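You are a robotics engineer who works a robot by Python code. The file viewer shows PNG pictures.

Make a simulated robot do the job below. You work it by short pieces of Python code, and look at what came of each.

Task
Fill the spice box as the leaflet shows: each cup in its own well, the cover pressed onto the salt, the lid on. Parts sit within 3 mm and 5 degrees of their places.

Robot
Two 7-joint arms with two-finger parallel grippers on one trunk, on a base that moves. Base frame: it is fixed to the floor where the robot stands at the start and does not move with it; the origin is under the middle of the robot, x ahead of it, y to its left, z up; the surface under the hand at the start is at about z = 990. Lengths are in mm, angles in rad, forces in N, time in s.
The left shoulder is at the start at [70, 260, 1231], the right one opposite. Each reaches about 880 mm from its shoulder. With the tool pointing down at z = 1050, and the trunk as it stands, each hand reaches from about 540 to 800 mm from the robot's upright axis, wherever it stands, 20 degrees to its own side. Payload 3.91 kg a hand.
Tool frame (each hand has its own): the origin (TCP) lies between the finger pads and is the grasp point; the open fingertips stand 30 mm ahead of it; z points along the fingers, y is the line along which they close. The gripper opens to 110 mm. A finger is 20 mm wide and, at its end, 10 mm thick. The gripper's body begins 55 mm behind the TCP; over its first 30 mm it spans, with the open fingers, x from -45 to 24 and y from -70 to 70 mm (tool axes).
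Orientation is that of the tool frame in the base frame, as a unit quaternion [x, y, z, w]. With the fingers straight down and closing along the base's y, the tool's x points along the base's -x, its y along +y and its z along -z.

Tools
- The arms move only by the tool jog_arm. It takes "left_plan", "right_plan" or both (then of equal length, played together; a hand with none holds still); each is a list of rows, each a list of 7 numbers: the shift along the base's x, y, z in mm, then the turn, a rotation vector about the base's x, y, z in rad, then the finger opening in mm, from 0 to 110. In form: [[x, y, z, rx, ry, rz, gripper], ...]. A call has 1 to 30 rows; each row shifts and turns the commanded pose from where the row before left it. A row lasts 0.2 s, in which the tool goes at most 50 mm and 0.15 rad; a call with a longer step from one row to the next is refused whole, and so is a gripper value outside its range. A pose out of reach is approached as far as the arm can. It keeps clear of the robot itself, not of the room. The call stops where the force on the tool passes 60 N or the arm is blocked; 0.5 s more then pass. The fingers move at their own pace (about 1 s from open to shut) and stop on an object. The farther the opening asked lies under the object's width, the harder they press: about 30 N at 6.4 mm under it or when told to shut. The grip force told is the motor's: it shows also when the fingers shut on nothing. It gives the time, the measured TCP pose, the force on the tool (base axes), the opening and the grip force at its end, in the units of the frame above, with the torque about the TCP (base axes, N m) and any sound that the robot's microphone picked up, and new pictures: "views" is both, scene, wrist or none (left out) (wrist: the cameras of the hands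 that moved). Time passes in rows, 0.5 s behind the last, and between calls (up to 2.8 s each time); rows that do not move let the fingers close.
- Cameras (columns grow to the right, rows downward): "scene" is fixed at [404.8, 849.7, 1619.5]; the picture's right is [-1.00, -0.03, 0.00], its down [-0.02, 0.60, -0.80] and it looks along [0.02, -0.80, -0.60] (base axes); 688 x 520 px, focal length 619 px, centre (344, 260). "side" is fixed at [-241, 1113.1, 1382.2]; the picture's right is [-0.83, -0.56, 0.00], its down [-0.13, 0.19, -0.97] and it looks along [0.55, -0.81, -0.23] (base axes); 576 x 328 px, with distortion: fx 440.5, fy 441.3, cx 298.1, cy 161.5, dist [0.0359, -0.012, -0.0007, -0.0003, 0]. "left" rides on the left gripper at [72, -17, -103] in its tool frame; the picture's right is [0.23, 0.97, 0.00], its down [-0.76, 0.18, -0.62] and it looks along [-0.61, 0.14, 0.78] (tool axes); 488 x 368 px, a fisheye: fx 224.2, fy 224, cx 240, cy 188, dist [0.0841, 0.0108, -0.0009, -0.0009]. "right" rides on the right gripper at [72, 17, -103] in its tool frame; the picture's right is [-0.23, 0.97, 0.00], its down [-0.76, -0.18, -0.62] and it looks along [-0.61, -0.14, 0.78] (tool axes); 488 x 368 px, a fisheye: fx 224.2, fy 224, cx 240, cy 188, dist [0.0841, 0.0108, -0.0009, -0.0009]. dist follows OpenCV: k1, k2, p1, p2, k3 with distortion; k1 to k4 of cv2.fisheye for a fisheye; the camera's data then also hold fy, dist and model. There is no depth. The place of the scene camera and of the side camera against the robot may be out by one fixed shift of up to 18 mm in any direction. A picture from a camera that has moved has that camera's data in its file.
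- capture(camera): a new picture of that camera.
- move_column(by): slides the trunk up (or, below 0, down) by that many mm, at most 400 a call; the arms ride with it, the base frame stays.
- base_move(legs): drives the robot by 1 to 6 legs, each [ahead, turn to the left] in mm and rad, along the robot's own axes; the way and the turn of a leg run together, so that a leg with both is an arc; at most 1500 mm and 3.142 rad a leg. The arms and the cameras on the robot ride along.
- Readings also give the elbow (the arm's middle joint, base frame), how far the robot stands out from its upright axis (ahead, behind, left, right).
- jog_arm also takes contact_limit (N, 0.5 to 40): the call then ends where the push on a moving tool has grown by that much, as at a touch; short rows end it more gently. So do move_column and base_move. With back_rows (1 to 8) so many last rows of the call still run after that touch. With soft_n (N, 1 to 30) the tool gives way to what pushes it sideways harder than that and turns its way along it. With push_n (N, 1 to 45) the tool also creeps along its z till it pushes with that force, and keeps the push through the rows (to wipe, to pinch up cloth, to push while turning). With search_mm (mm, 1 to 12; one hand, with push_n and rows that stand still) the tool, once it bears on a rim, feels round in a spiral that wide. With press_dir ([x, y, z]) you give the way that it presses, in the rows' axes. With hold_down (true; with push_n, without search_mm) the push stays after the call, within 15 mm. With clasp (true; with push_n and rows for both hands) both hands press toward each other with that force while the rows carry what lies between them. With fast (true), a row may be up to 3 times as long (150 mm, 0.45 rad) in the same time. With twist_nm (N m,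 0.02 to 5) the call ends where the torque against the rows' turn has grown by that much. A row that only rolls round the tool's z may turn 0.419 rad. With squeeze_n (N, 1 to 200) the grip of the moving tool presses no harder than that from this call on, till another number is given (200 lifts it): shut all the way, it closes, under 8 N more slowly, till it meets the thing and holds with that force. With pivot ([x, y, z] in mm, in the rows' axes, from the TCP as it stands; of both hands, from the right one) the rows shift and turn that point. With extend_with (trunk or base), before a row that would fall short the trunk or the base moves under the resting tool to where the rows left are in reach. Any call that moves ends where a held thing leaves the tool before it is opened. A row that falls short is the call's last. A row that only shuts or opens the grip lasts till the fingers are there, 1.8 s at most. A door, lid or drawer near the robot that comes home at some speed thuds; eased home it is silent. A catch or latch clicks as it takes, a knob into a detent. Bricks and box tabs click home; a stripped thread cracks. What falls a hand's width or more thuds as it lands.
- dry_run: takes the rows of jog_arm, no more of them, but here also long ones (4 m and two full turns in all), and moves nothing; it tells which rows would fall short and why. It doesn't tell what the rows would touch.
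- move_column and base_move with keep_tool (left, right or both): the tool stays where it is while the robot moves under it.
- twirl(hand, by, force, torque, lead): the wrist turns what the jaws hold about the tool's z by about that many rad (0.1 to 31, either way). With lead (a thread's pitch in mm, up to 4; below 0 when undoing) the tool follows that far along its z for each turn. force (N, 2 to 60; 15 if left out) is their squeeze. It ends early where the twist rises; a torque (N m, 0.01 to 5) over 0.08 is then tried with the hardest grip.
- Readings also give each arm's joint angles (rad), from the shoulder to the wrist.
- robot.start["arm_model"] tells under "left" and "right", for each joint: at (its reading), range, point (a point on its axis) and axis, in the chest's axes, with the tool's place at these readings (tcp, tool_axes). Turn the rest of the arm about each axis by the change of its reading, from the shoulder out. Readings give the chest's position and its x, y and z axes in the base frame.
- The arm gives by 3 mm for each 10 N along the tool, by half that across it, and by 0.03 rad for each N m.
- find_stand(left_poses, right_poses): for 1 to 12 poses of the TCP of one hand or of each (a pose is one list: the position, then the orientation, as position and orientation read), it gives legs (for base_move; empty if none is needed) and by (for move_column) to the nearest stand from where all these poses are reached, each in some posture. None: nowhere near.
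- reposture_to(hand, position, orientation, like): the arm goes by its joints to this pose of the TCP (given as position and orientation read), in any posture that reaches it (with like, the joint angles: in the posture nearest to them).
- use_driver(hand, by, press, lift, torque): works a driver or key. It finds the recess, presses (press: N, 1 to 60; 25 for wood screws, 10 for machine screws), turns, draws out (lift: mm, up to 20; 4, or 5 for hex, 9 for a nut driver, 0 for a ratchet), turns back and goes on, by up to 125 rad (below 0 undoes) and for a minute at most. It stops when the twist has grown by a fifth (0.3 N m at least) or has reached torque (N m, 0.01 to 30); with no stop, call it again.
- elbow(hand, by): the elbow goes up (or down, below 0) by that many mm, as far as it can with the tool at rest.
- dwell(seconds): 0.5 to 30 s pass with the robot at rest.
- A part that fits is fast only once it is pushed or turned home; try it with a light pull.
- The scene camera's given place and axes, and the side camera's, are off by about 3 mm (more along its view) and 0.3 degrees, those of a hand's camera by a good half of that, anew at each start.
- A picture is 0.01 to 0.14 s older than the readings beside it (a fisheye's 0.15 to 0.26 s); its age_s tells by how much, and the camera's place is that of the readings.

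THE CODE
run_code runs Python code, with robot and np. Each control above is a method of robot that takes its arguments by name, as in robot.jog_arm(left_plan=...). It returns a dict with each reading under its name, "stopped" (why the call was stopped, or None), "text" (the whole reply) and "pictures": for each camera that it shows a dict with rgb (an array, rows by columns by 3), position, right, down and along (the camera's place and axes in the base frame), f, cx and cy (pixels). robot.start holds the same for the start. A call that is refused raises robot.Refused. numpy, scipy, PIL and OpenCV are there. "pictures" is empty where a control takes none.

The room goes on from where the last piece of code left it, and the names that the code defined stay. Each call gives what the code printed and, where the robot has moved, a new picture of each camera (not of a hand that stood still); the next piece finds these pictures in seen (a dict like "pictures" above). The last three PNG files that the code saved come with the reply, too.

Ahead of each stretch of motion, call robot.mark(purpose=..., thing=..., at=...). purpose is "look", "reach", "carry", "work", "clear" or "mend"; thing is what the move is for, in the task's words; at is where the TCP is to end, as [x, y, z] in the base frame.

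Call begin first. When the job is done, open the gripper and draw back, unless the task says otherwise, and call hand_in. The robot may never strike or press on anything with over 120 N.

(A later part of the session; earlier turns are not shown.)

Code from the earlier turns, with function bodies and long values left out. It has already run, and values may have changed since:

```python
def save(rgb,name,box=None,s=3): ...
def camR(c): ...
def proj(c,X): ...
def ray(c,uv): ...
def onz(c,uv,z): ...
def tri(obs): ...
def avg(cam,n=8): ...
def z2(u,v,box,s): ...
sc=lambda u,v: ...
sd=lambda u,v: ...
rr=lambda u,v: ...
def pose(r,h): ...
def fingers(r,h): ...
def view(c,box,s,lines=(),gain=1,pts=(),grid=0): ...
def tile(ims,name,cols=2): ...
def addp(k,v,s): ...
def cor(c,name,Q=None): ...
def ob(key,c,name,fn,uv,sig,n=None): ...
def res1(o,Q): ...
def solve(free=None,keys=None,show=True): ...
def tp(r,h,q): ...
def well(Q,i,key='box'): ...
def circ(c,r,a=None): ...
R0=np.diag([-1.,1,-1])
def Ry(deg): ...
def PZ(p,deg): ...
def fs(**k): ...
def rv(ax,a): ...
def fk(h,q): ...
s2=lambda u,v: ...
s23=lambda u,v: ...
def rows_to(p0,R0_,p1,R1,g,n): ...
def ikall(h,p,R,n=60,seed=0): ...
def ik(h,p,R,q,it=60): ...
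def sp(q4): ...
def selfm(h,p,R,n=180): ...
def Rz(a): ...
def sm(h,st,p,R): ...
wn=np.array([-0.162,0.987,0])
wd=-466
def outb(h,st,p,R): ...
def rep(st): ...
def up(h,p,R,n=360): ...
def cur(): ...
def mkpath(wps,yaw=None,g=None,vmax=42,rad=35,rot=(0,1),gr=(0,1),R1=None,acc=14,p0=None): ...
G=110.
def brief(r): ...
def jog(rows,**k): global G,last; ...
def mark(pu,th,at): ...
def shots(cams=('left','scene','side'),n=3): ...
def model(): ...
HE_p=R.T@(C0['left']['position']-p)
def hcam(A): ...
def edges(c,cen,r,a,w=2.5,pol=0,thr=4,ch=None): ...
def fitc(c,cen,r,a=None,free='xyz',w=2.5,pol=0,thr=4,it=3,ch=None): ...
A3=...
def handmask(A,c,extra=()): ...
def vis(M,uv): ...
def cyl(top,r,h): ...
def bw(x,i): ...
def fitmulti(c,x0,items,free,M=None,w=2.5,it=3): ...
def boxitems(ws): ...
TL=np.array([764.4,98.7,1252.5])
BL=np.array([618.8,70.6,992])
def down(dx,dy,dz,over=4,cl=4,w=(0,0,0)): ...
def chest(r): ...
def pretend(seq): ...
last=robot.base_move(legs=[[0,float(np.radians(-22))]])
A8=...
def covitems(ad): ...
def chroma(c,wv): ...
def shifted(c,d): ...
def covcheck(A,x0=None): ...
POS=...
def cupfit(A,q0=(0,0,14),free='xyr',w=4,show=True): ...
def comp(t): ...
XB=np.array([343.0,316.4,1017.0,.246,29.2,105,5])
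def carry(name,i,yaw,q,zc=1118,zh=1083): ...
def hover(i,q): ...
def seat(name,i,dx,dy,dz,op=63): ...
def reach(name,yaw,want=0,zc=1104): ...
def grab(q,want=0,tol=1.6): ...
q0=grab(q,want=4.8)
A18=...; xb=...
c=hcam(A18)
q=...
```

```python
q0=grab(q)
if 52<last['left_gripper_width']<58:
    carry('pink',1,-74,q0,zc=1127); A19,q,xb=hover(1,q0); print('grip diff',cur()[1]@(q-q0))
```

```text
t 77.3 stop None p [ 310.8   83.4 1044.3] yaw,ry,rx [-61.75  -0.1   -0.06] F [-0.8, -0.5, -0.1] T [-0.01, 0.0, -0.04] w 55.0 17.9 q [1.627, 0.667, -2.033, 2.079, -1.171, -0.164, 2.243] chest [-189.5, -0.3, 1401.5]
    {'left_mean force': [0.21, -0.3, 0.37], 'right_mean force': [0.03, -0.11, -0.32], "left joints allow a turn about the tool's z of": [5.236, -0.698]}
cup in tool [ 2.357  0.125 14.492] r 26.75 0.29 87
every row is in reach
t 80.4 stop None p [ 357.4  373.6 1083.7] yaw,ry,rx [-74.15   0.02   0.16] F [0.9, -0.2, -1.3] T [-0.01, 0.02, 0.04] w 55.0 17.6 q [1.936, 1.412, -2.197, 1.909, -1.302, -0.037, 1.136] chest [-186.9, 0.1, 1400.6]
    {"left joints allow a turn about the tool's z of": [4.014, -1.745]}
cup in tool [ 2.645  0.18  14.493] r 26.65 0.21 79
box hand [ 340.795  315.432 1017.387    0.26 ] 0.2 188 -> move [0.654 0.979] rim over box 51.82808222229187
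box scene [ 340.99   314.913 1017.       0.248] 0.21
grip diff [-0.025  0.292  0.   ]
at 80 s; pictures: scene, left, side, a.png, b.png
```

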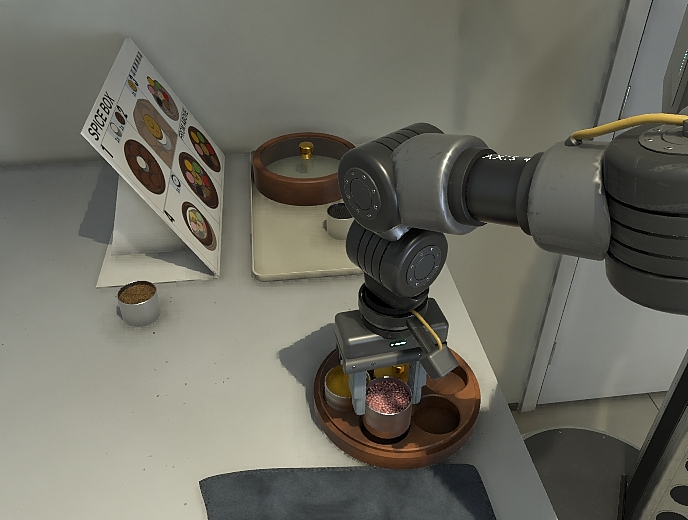

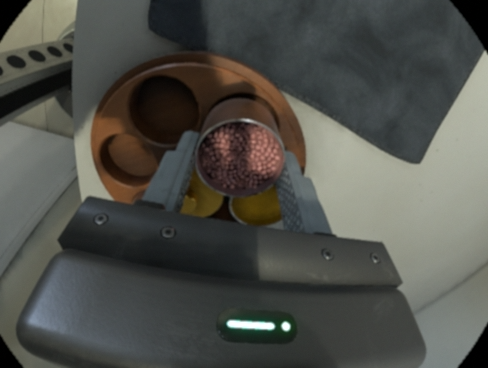

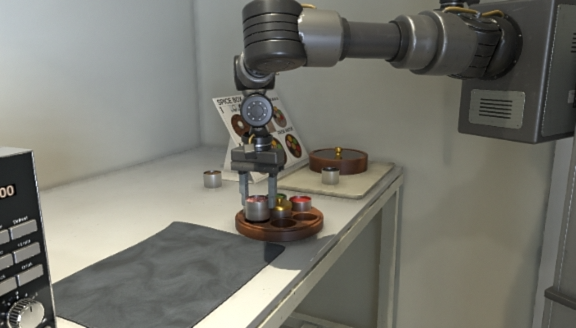

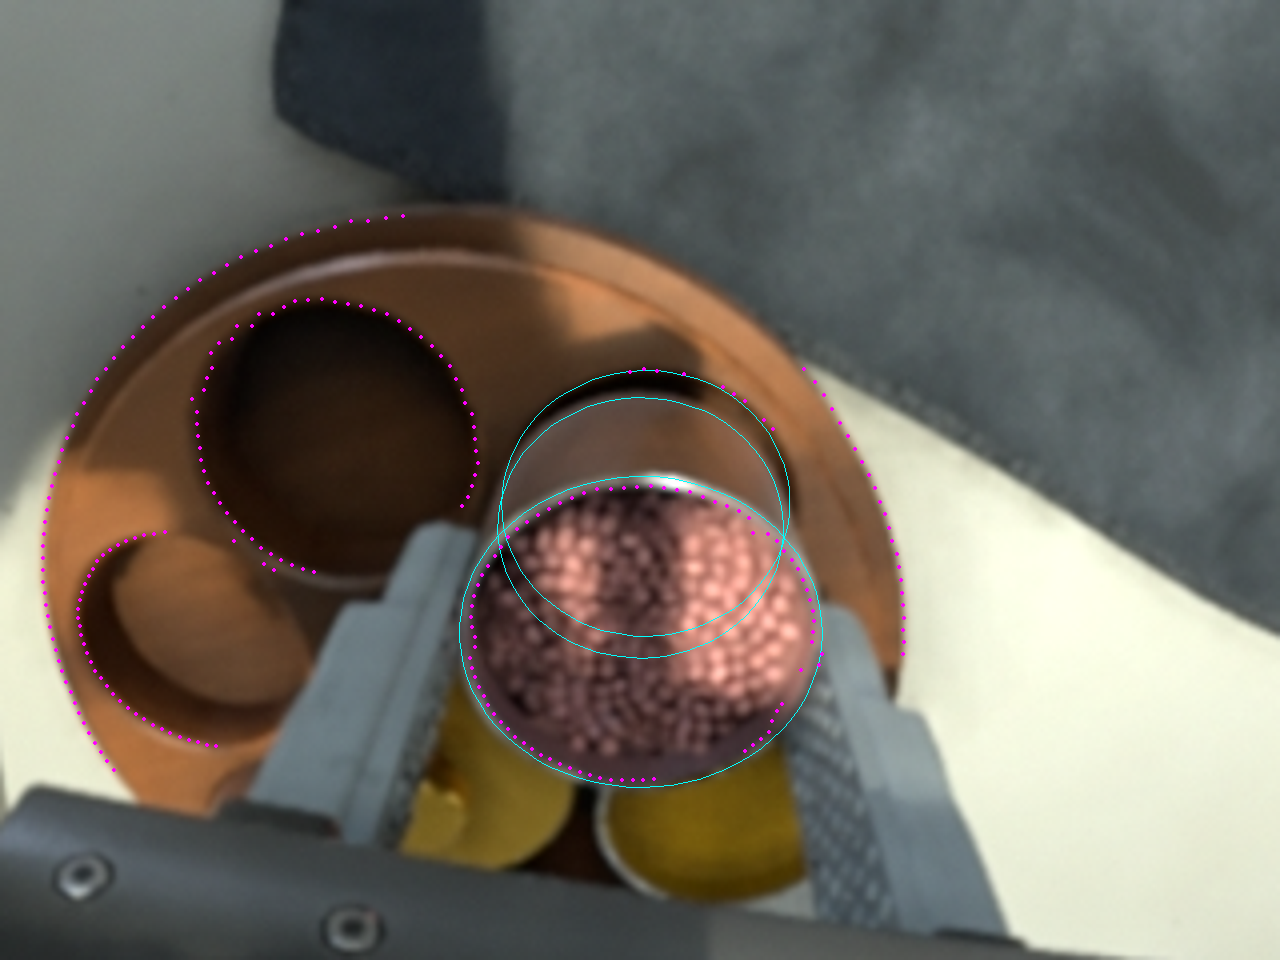

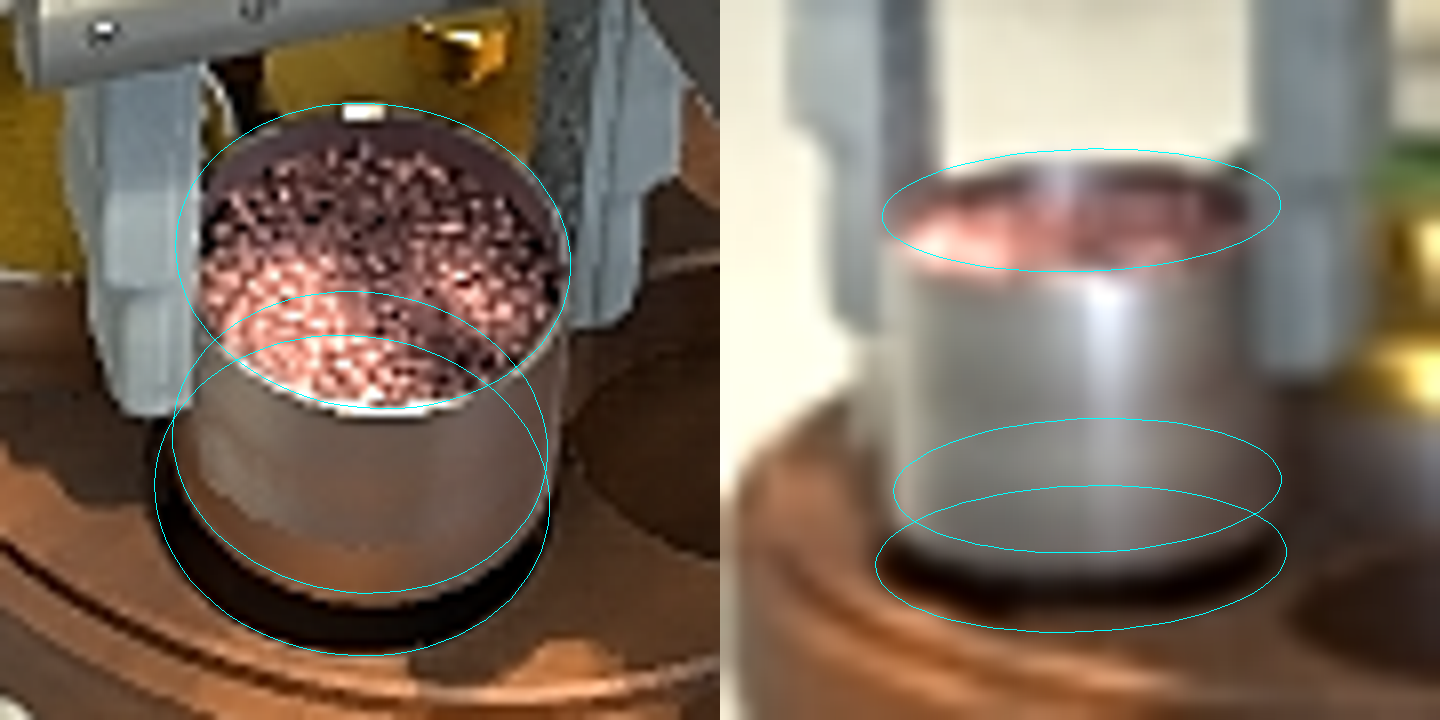

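```python
if seat('pink',1,.8,.9,27.5):
    p,R=cur(); jog(mkpath([p+[0,0,42],p+[25,-15,52]],rad=14)); A20=shots()
def RL(yaw,lean): return Rz(np.radians(yaw))@rv(np.array([0,1.,0]),np.radians(-lean))@R0
o,h=chest(last); print(o,np.degrees(h))
edge=TL+np.linspace(0,1,60)[:,None]*(BL-TL)
for fw in(130,150):
  st=(o[0]+fw*np.cos(h),o[1]+fw*np.sin(h),np.degrees(h),170)
  for lean in(0,8):
    for z in(1044,1085):
        Q,E=outb('left',st,[714,164,z],RL(-80,lean)); k=Q[:,2]<-1.5; s=''
        for q_ in Q[k][[0,-1]]:
            pts=fk('left',q_)[2]@Rz(h).T+[st[0],st[1],1401]; s+=str([np.linalg.norm(edge-pts[j],axis=1).min().round() for j in(4,5,6)])
        print(fw,lean,z,k.sum(),s)
tile([view(cor(A20['scene'],'scene'),(70,110,250,330),4,[edge]),view(cor(A8['side'],'side'),(190,85,280,195),8,[edge])],'a.png')
view(hcam(A3),(0,100,160,368),4,[edge]).save('b.png')
```

```text
t 83.0 stop stopped in row 11 (left hand): the force on the tool changed by as much as was asked; the commanded pose now lies on the row's line, as far along as the tool got p [ 358.3  375.1 1056. ] yaw,ry,rx [-74.15   0.09   0.07] F [0.7, 0.3, 0.3] T [0.01, -0.01, 0.03] w 55.0 17.5 q [1.855, 1.391, -2.217, 1.874, -1.206, -0.061, 1.117] chest [-186.7, 0.2, 1400.6]
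    {"left joints allow a turn about the tool's z of": [4.014, -1.745], 'stopped in row 11 (left hand)': "the force on the tool changed by as much as was asked; the commanded pose now lies on the row's line, as far along as the tool got"}
sank 27.700000000000045
t 83.6 stop None p [ 359.1  374.9 1055.6] yaw,ry,rx [-74.15   0.    -0.  ] F [-0.3, 0.7, 0.3] T [-0.04, 0.0, 0.01] w 62.6 0.1 q [1.855, 1.395, -2.217, 1.878, -1.206, -0.063, 1.117] chest [-186.7, 0.4, 1400.6]
    {'left_mean force': [-0.21, -0.33, 0.23], 'right_mean force': [-0.06, 0.03, 0.0], "left joints allow a turn about the tool's z of": [4.014, -1.745]}
t 85.1 stop None p [ 383.2  360.4 1107.6] yaw,ry,rx [-74.15   0.09   0.07] F [-0.3, -0.6, 0.3] T [0.0, -0.01, 0.0] w 62.6 0.1 q [1.934, 1.346, -2.126, 1.85, -1.358, 0.021, 1.145] chest [-186.9, 0.4, 1400.6]
    {"left joints allow a turn about the tool's z of": [4.189, -1.745]}
[-186.9    0.4 1400.6] -21.975906297586935
130 0 1044 16 [np.float64(87.0), np.float64(79.0), np.float64(76.0)][np.float64(104.0), np.float64(77.0), np.float64(74.0)]
130 0 1085 17 [np.float64(118.0), np.float64(86.0), np.float64(76.0)][np.float64(125.0), np.float64(86.0), np.float64(76.0)]
130 8 1044 23 [np.float64(113.0), np.float64(103.0), np.float64(94.0)][np.float64(128.0), np.float64(103.0), np.float64(93.0)]
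130 8 1085 24 [np.float64(148.0), np.float64(110.0), np.float64(95.0)][np.float64(146.0), np.float64(109.0), np.float64(94.0)]
150 0 1044 19 [np.float64(102.0), np.float64(77.0), np.float64(74.0)][np.float64(105.0), np.float64(77.0), np.float64(74.0)]
150 0 1085 15 [np.float64(128.0), np.float64(86.0), np.float64(76.0)][np.float64(127.0), np.float64(86.0), np.float64(75.0)]
150 8 1044 19 [np.float64(127.0), np.float64(103.0), np.float64(93.0)][np.float64(128.0), np.float64(103.0), np.float64(93.0)]
150 8 1085 17 [np.float64(149.0), np.float64(109.0), np.float64(94.0)][np.float64(148.0), np.float64(109.0), np.float64(94.0)]
at 85 s; pictures: scene, left, side, a.png, b.png
```

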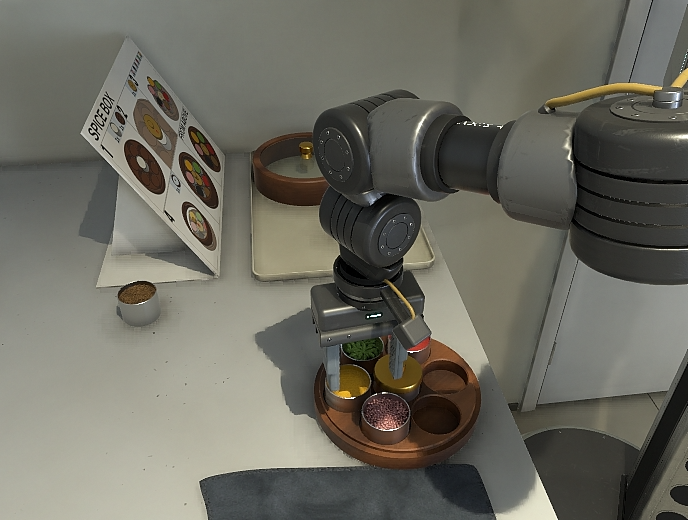

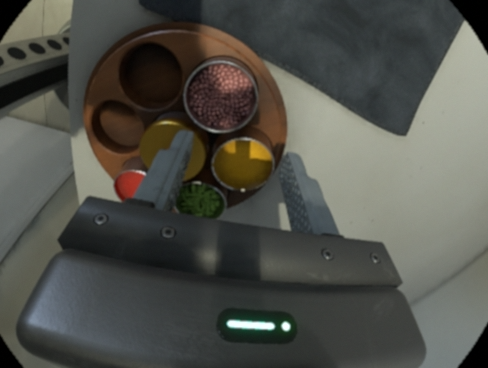

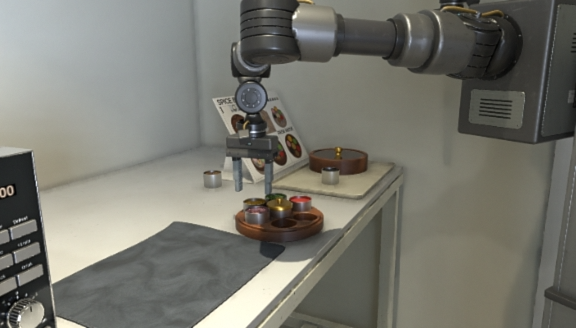

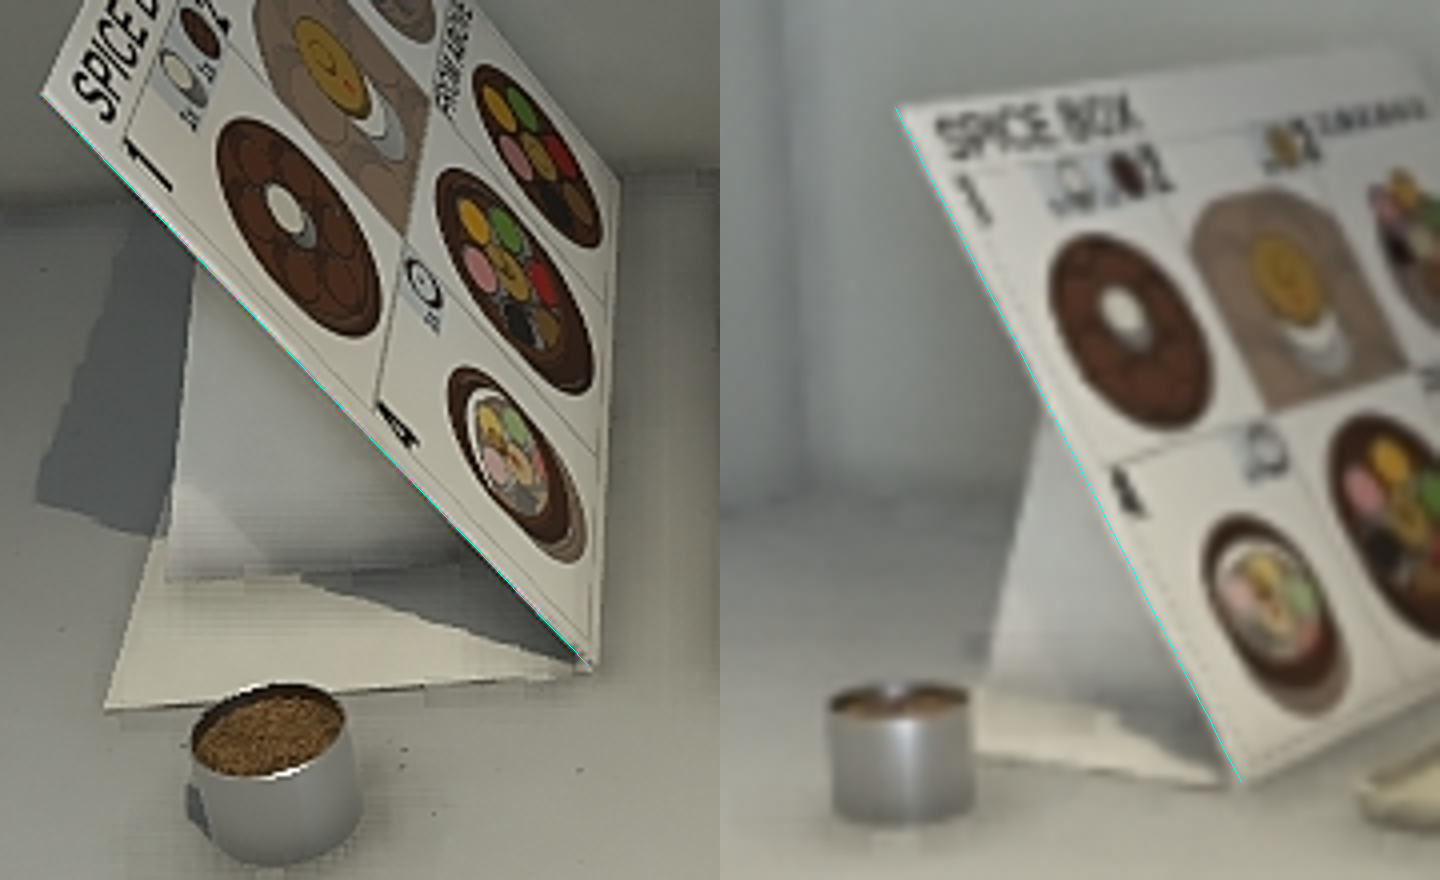

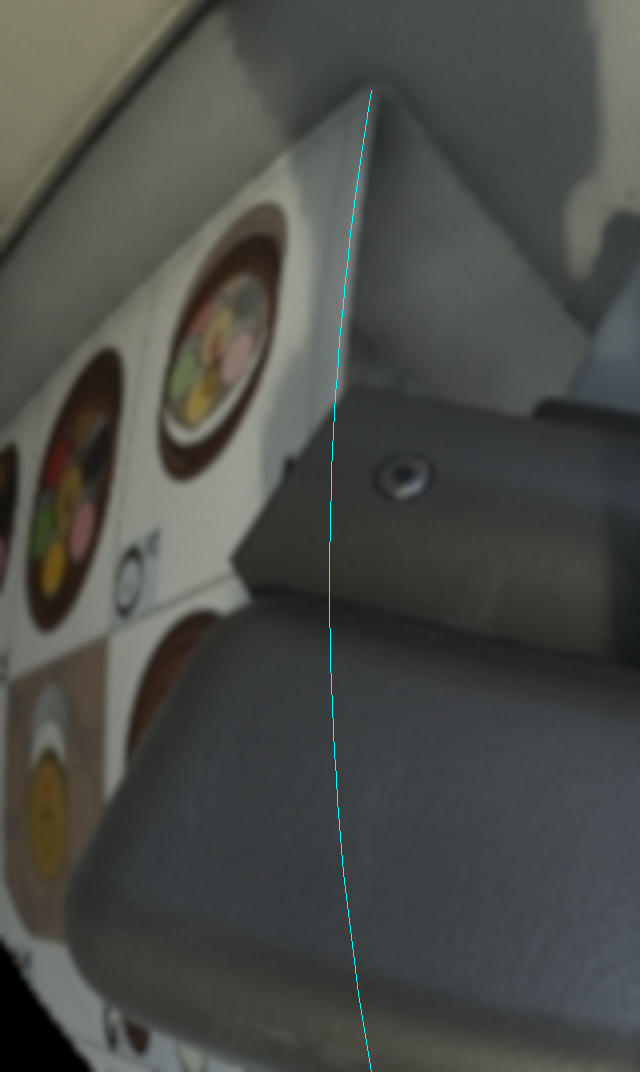

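```python
X=np.r_[onz(hcam(A8),[z2(288,30,(60,0),4),z2(556,246,(60,0),4)],0),onz(cor(A8['right'],'right'),[[178,38],[233,87]],0)]
print(X,X@wn)
qr=np.array(last['right_joint angles']); t_,R_,pts,axs=fk('right',qr)
for fw in(0,110,125,140):
    W=pts@Rz(h).T+o+fw*np.array([np.cos(h),np.sin(h),0]); print(fw,(W@wn-wd).round())
print('elbow axis',Rz(h)@axs[3],(Rz(h)@axs[3])@wn,axs[3],pts[3],last['stands out'])
ql=np.array(last['left_joint angles']); _,_,pl,al=fk('left',ql); print(pl[3],al[3])
for fw in(100,110,120):
    st=(o[0]+fw*np.cos(h),o[1]+fw*np.sin(h),np.degrees(h),170)
    print(fw,[(outb('left',st,[714,164,z],RL(y,9))[0][:,2]<-1.5).sum() for z in(1044,1090) for y in(-80,-70)])
view(A8['right'],(100,0,340,180),6,gain=1.4).save('a.png')
```

```text
[[-138.806 -505.929    0.   ]
 [ 273.325 -437.33     0.   ]
 [-135.081 -510.199    0.   ]
 [ 326.448 -425.023    0.   ]] [-476.865 -475.923 -481.684 -472.382]
0 [300. 238. 214. 164. 232. 225. 225.]
110 [243. 181. 157. 107. 175. 168. 168.]
125 [235. 173. 149.  99. 167. 160. 160.]
140 [227. 165. 141.  91. 159. 152. 152.]
elbow axis [-0.343  0.907  0.247] 0.9502500357712987 [-0.657  0.712  0.247] [ 190.871 -273.073  359.744] [454.0, 284.0, 695.0, 351.0]
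[178.387 622.988  23.924] [-0.178  0.118 -0.977]
100 [np.int64(8), np.int64(11), np.int64(11), np.int64(14)]
110 [np.int64(13), np.int64(16), np.int64(16), np.int64(19)]
120 [np.int64(17), np.int64(22), np.int64(21), np.int64(23)]
at 85 s; pictures: a.png
```

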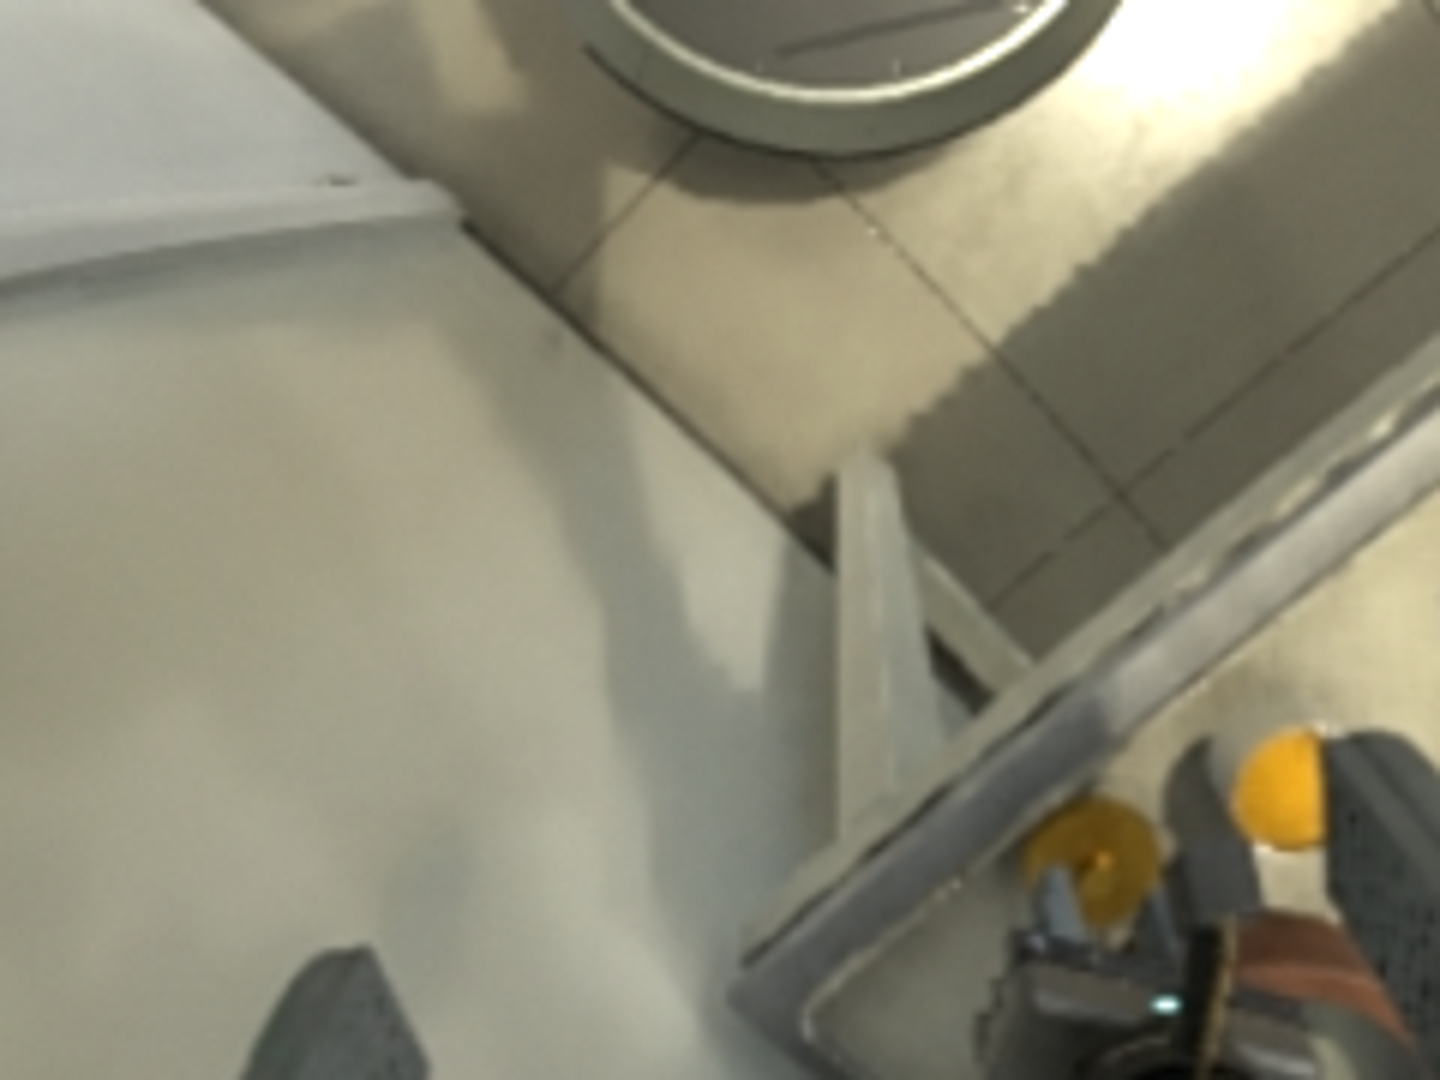

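```python
RB=RL(-78,8); tb=np.r_[POS['brown'][:2],1023.2]-22*RB[:,2]; mark('reach','brown cup',tb)
last=robot.base_move(legs=[[120,0]]); brief(last); print(last['robot x, y, heading'],last['right_elbow'])
if not last['stopped']:
    t=comp(tb)
    rows=mkpath([t+[-6,14,62],t+[0,3,32]],g=76,R1=RB,rad=25,rot=(0,.7),gr=(0,.6)); dr=robot.dry_run(left_plan=rows+[[0,-3,-32,0,0,0,76]])['text']; print(dr)
    if 'every row' in dr:
        jog(rows); A21=shots(); p,R=cur(); q,uv=cupfit(A21,R.T@(np.r_[POS['brown'][:2],1030.3]-p)); print(p+R@q,tb)
        tile([view(hcam(A21),(165,75,315,225),5,[circ(p+R@q,28)],1.3,pts=uv),view(A21['side'],(165,60,290,200),6)],'a.png')
```

```text
t 86.8 stop None p [ 498.   313.9 1106.7] yaw,ry,rx [-73.9    0.18   0.14] F [1.1, 0.4, 0.0] T [0.02, 0.05, -0.03] w 62.6 0.0 q [1.934, 1.346, -2.126, 1.85, -1.358, 0.021, 1.147] chest [-72.0, -46.9, 1399.9]
[-77.0, -45.5, -0.382] [-5.2, -367.3, 1757.5]
every row is in reach
t 89.3 stop None p [ 711.6  171.2 1078.7] yaw,ry,rx [-78.26  -1.94  -7.79] F [-0.8, -0.9, 0.5] T [-0.01, -0.01, -0.03] w 74.7 0.0 q [1.614, 0.604, -2.178, 0.693, -1.082, 0.56, 0.813] chest [-76.2, -45.1, 1400.5]
    {"left joints allow a turn about the tool's z of": [4.014, -2.618]}
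cup in tool [-5.044  2.067 49.6  ] r 26.73 0.11 90
[ 716.331  160.023 1030.3  ] [ 714.144  163.817 1044.986]
at 89 s; pictures: scene, right, left, side, a.png
```

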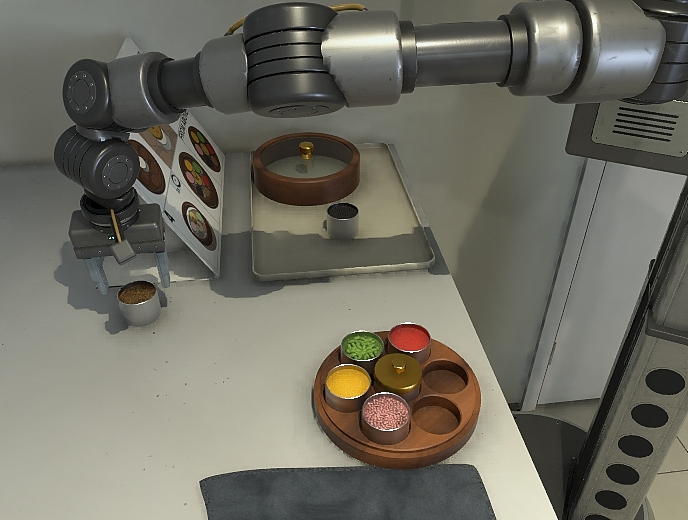

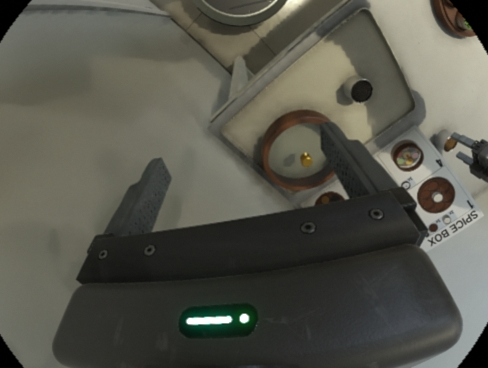

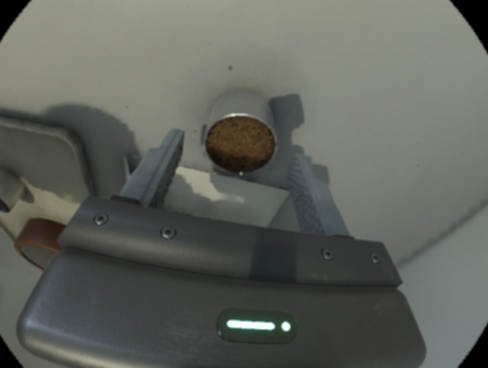

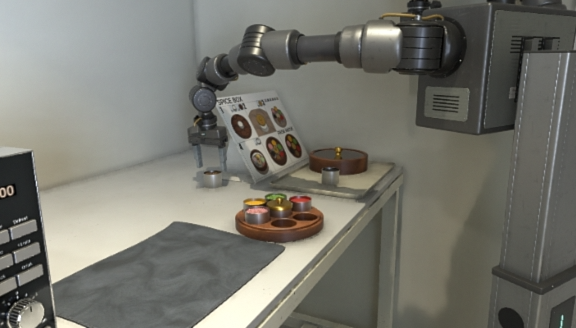

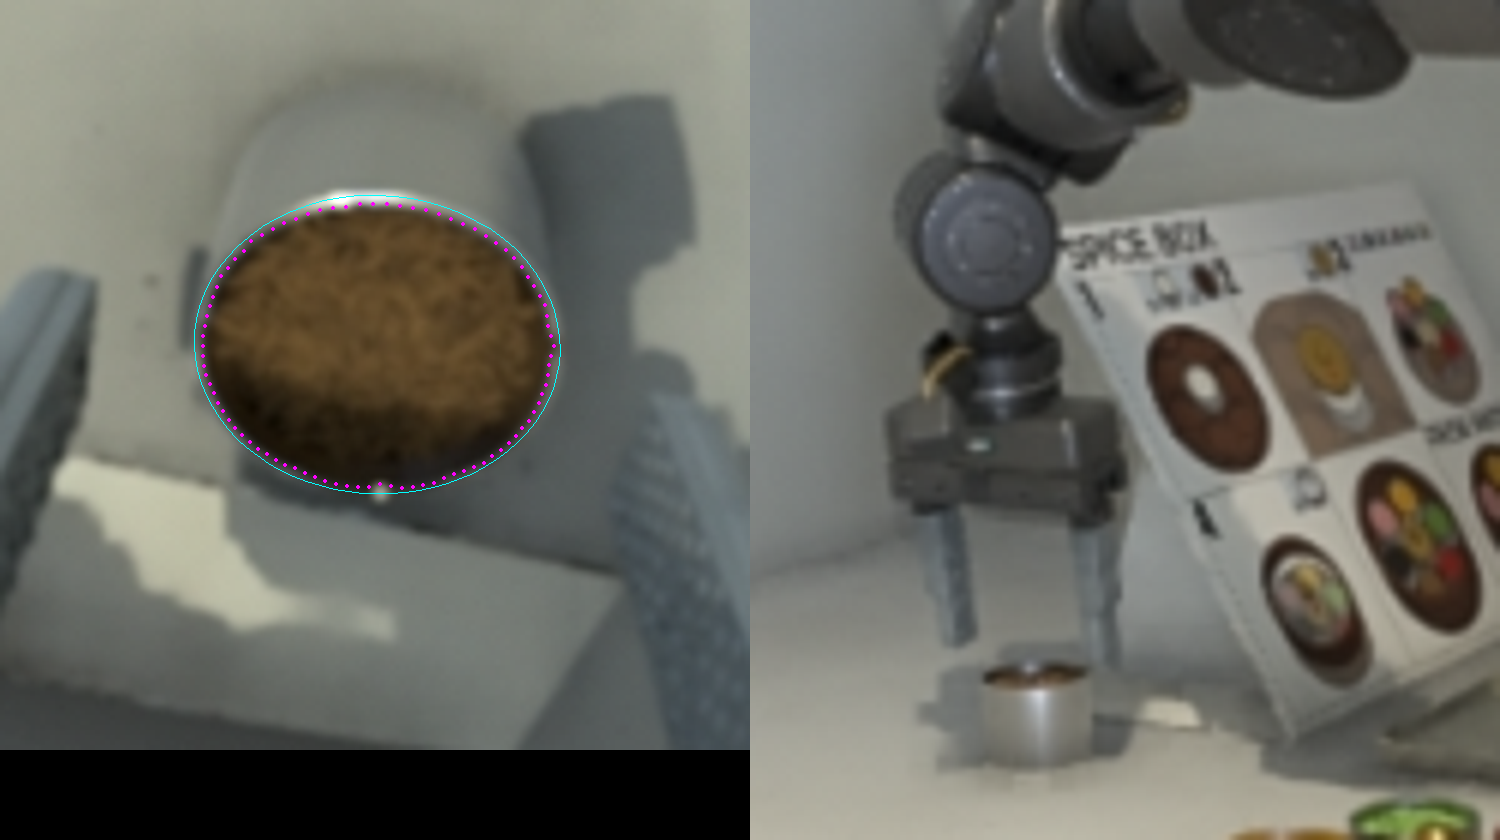

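```python
cb=p+R@q; t=np.r_[cb[:2],1023.2]-22*RB[:,2]
jog(mkpath([t])+[[0,0,0,0,0,0,76],[0,0,0,0,0,0,0]],squeeze_n=20)
A=shots(('left',)); p,R=cur(); q0,uv=cupfit(A,R.T@(cb-p))
def rescale(q,r): return HE_p+(q-HE_p)*26.73/r
if 52<last['left_gripper_width']<58:
    XB[:2]=[341.3,315.5]; XB[3]=.255
    mark('carry','brown cup',np.r_[bw(XB,3)[:2],1056])
    jog(mkpath([p+[0,2,35],p+[-45,25,68]],rad=18))
o,h=chest(last)
for bk in(160,180,200):
    st=(o[0]-bk*np.cos(h),o[1]-bk*np.sin(h),np.degrees(h)); print(bk)
    pretend([('w3',st,[272,302,1125],-22),('w3',st,[272,302,1055],-22),('k',st,[420,-64,1110],-46),('k',st,[420,-64,1049],-46),('w2',st,[292,365,1128],-46),('w2',st,[292,365,1052],-46)])
```

```text
t 91.9 stop None p [ 715.5  161.1 1043.1] yaw,ry,rx [-78.16  -1.79  -7.81] F [-0.1, 0.2, 0.3] T [-0.05, 0.01, 0.0] w 55.2 17.6 q [1.527, 0.536, -2.208, 0.567, -1.021, 0.618, 0.815] chest [-76.3, -45.2, 1400.5]
    {'left_mean force': [0.07, -0.2, -0.15], 'right_mean force': [-0.04, 0.06, 0.03], "left joints allow a turn about the tool's z of": [4.189, -2.443]}
cup in tool [ 0.995  0.034 12.786] r 26.69 0.19 90
t 93.3 stop None p [ 668.7  184.  1112.3] yaw,ry,rx [-78.25  -1.78  -7.8 ] F [0.1, 0.1, -0.6] T [0.02, -0.02, 0.01] w 55.3 17.7 q [1.735, 0.808, -2.08, 1.089, -1.154, 0.365, 0.923] chest [-75.6, -43.9, 1401.0]
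    {"left joints allow a turn about the tool's z of": [4.189, -2.269]}
160
[(1, 'w3'), (2, 'w3'), (3, 'k'), (4, 'k'), (5, 'w2'), (6, 'w2')]
every row is in reach
180
[(1, 'w3'), (2, 'w3'), (3, 'k'), (4, 'k'), (5, 'w2'), (6, 'w2')]
every row is in reach
200
[(1, 'w3'), (2, 'w3'), (3, 'k'), (4, 'k'), (5, 'w2'), (6, 'w2')]
every row is in reach
at 93 s; pictures: scene, left, side
```

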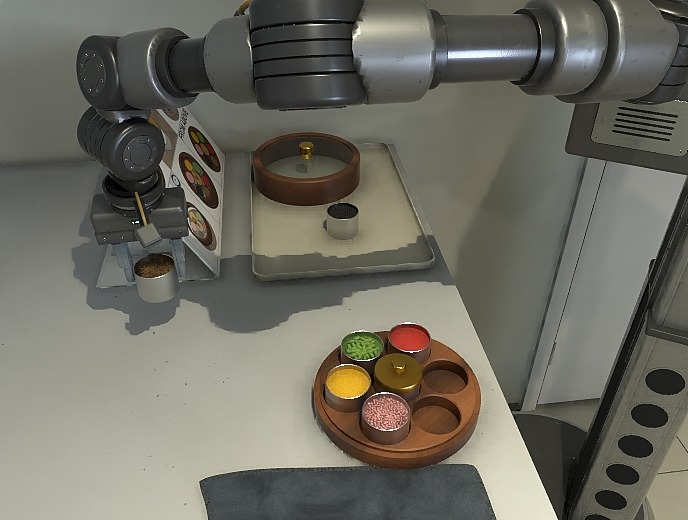

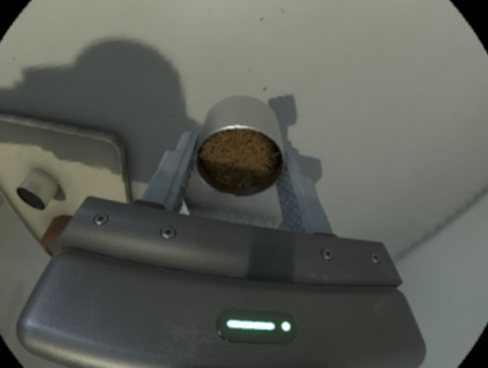

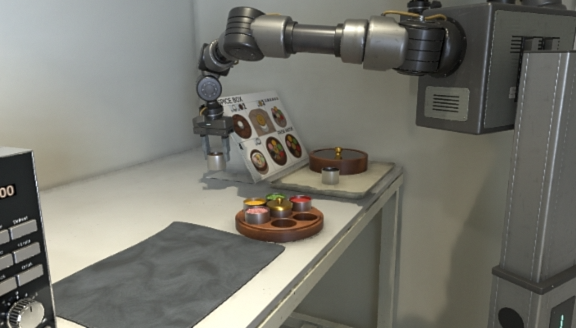

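```python
RG=pose(A['r'],'left')[1]
last=robot.base_move(legs=[[-175,0]]); brief(last); print(last['robot x, y, heading'])
if not last['stopped']:
    p,R=cur(); R1=Rz(np.radians(56))@RG; t=np.r_[bw(XB,3)[:2],1069]-R1@q0; t=comp(t)
    u=(t-p); u[2]=0; u/=np.linalg.norm(u)
    rows=mkpath([np.r_[(p+u*70)[:2],1125],np.r_[t[:2],1125],t],R1=R1,rad=22,rot=(0,.9)); dr=robot.dry_run(left_plan=rows+[[0,0,-28,0,0,0,G]])['text']; print(dr)
    if 'every row' in dr:
        jog(rows); A22,q,xb=hover(3,q0); print('grip diff',cur()[1]@(q-q0),'cup axis',cur()[1]@RG.T@[0,0,1])
```

```text
t 95.3 stop None p [ 506.5  251.5 1112.4] yaw,ry,rx [-78.17  -1.97  -7.95] F [0.8, 0.4, -0.5] T [-0.03, -0.04, 0.0] w 55.3 17.2 q [1.733, 0.808, -2.08, 1.087, -1.152, 0.365, 0.923] chest [-240.6, 20.8, 1401.0]
[-241.6, 23.3, -0.387]
every row is in reach
t 98.5 stop None p [ 278.1  300.3 1081.2] yaw,ry,rx [-22.27  -7.37  -2.97] F [-0.2, -0.4, -0.7] T [0.0, 0.01, -0.01] w 55.3 17.1 q [1.691, 1.33, -1.953, 2.213, -1.248, -0.239, 2.414] chest [-237.4, 20.3, 1400.2]
    {"left joints allow a turn about the tool's z of": [5.411, -0.524]}
cup in tool [ 1.09   0.032 12.773] r 26.52 0.2 90
box hand [ 341.138  316.775 1016.896    0.255] 0.2 75 -> move [0.454 0.573] rim over box 51.50329177465812
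box scene [ 339.978  315.085 1017.       0.263] 0.2
grip diff [-0.089  0.034 -0.   ] cup axis [0.002 0.001 1.   ]
at 98 s; pictures: scene, right, left, side, a.png, b.png
```

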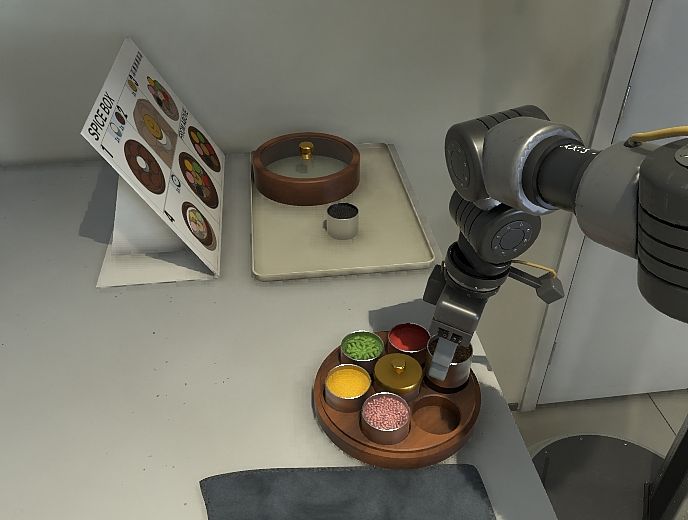

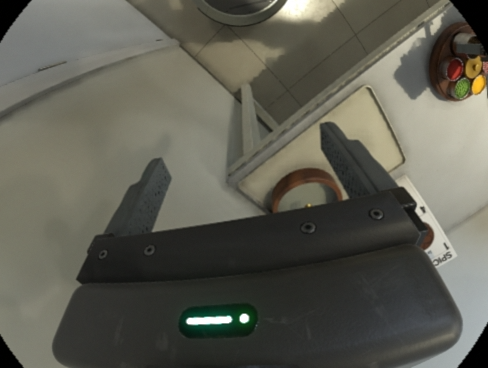

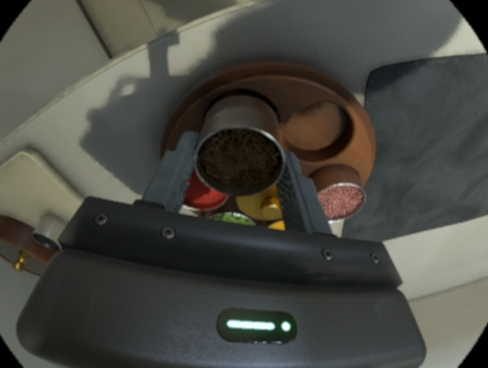

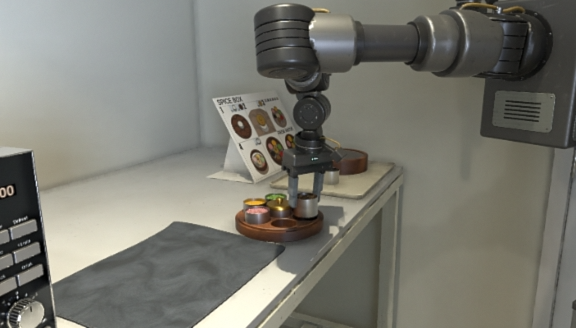

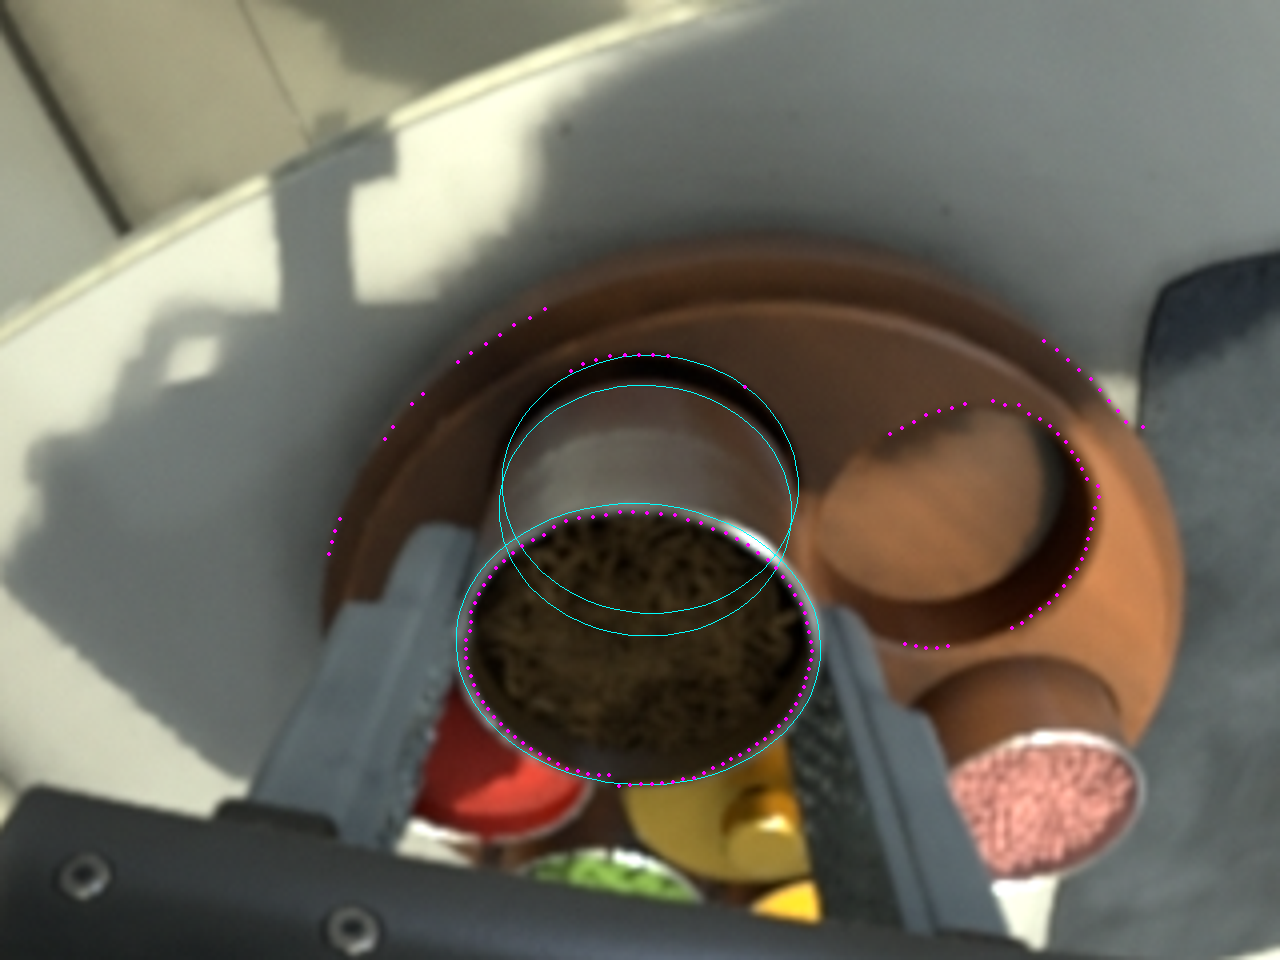

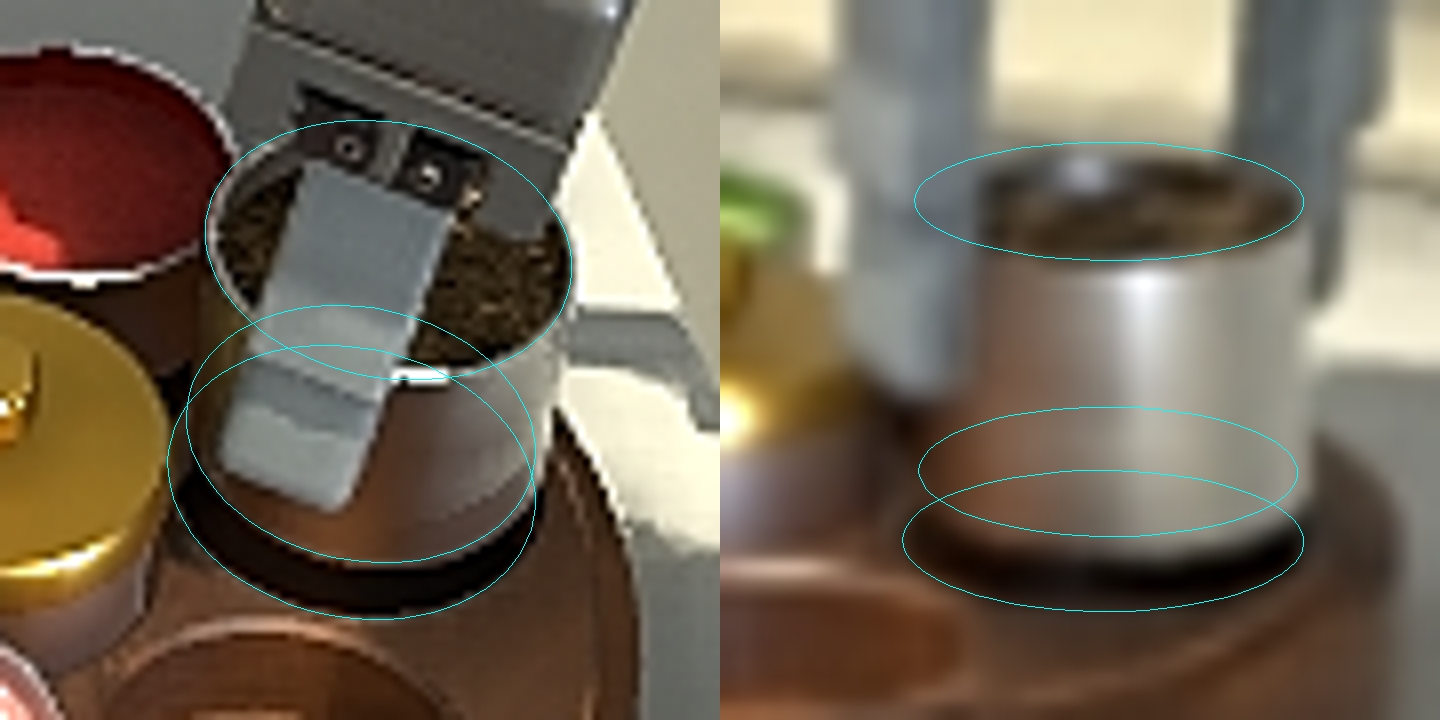

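```python
if seat('brown',3,.95,.4,27.5): q=reach('black',-46,want=-5)
```

```text
t 101.2 stop stopped in row 11 (left hand): the force on the tool changed by as much as was asked; the commanded pose now lies on the row's line, as far along as the tool got p [ 279.5  299.8 1054.7] yaw,ry,rx [-22.27  -7.37  -2.97] F [0.0, -0.1, 0.4] T [0.01, -0.01, -0.01] w 55.3 17.5 q [1.648, 1.309, -2.021, 2.171, -1.148, -0.293, 2.368] chest [-238.1, 19.5, 1399.8]
    {"left joints allow a turn about the tool's z of": [5.236, -0.524], 'stopped in row 11 (left hand)': "the force on the tool changed by as much as was asked; the commanded pose now lies on the row's line, as far along as the tool got"}
sank 26.5
t 102.0 stop None p [ 278.8  300.1 1054.3] yaw,ry,rx [-22.27  -7.48  -3.  ] F [-0.1, -0.1, -0.6] T [0.0, 0.0, -0.02] w 63.1 0.1 q [1.648, 1.311, -2.021, 2.173, -1.148, -0.295, 2.37] chest [-238.2, 19.4, 1399.9]
    {'left_mean force': [-0.13, -0.12, 0.29], 'right_mean force': [0.29, 0.04, 0.06], "left joints allow a turn about the tool's z of": [5.236, -0.524]}
every row is in reach
t 105.3 stop None p [ 421.1  -62.1 1048. ] yaw,ry,rx [-45.9    0.32   0.13] F [0.1, -0.1, -0.6] T [0.02, 0.0, -0.03] w 76.5 0.0 q [1.593, 0.14, -2.068, 0.972, -1.168, 0.293, 2.039] chest [-238.9, 20.3, 1398.7]
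    {"left joints allow a turn about the tool's z of": [5.411, -1.222]}
cup in tool [-3.155 -1.218 14.513] r 27.0 0.2 90
at 105 s; pictures: scene, left, side, a.png
```

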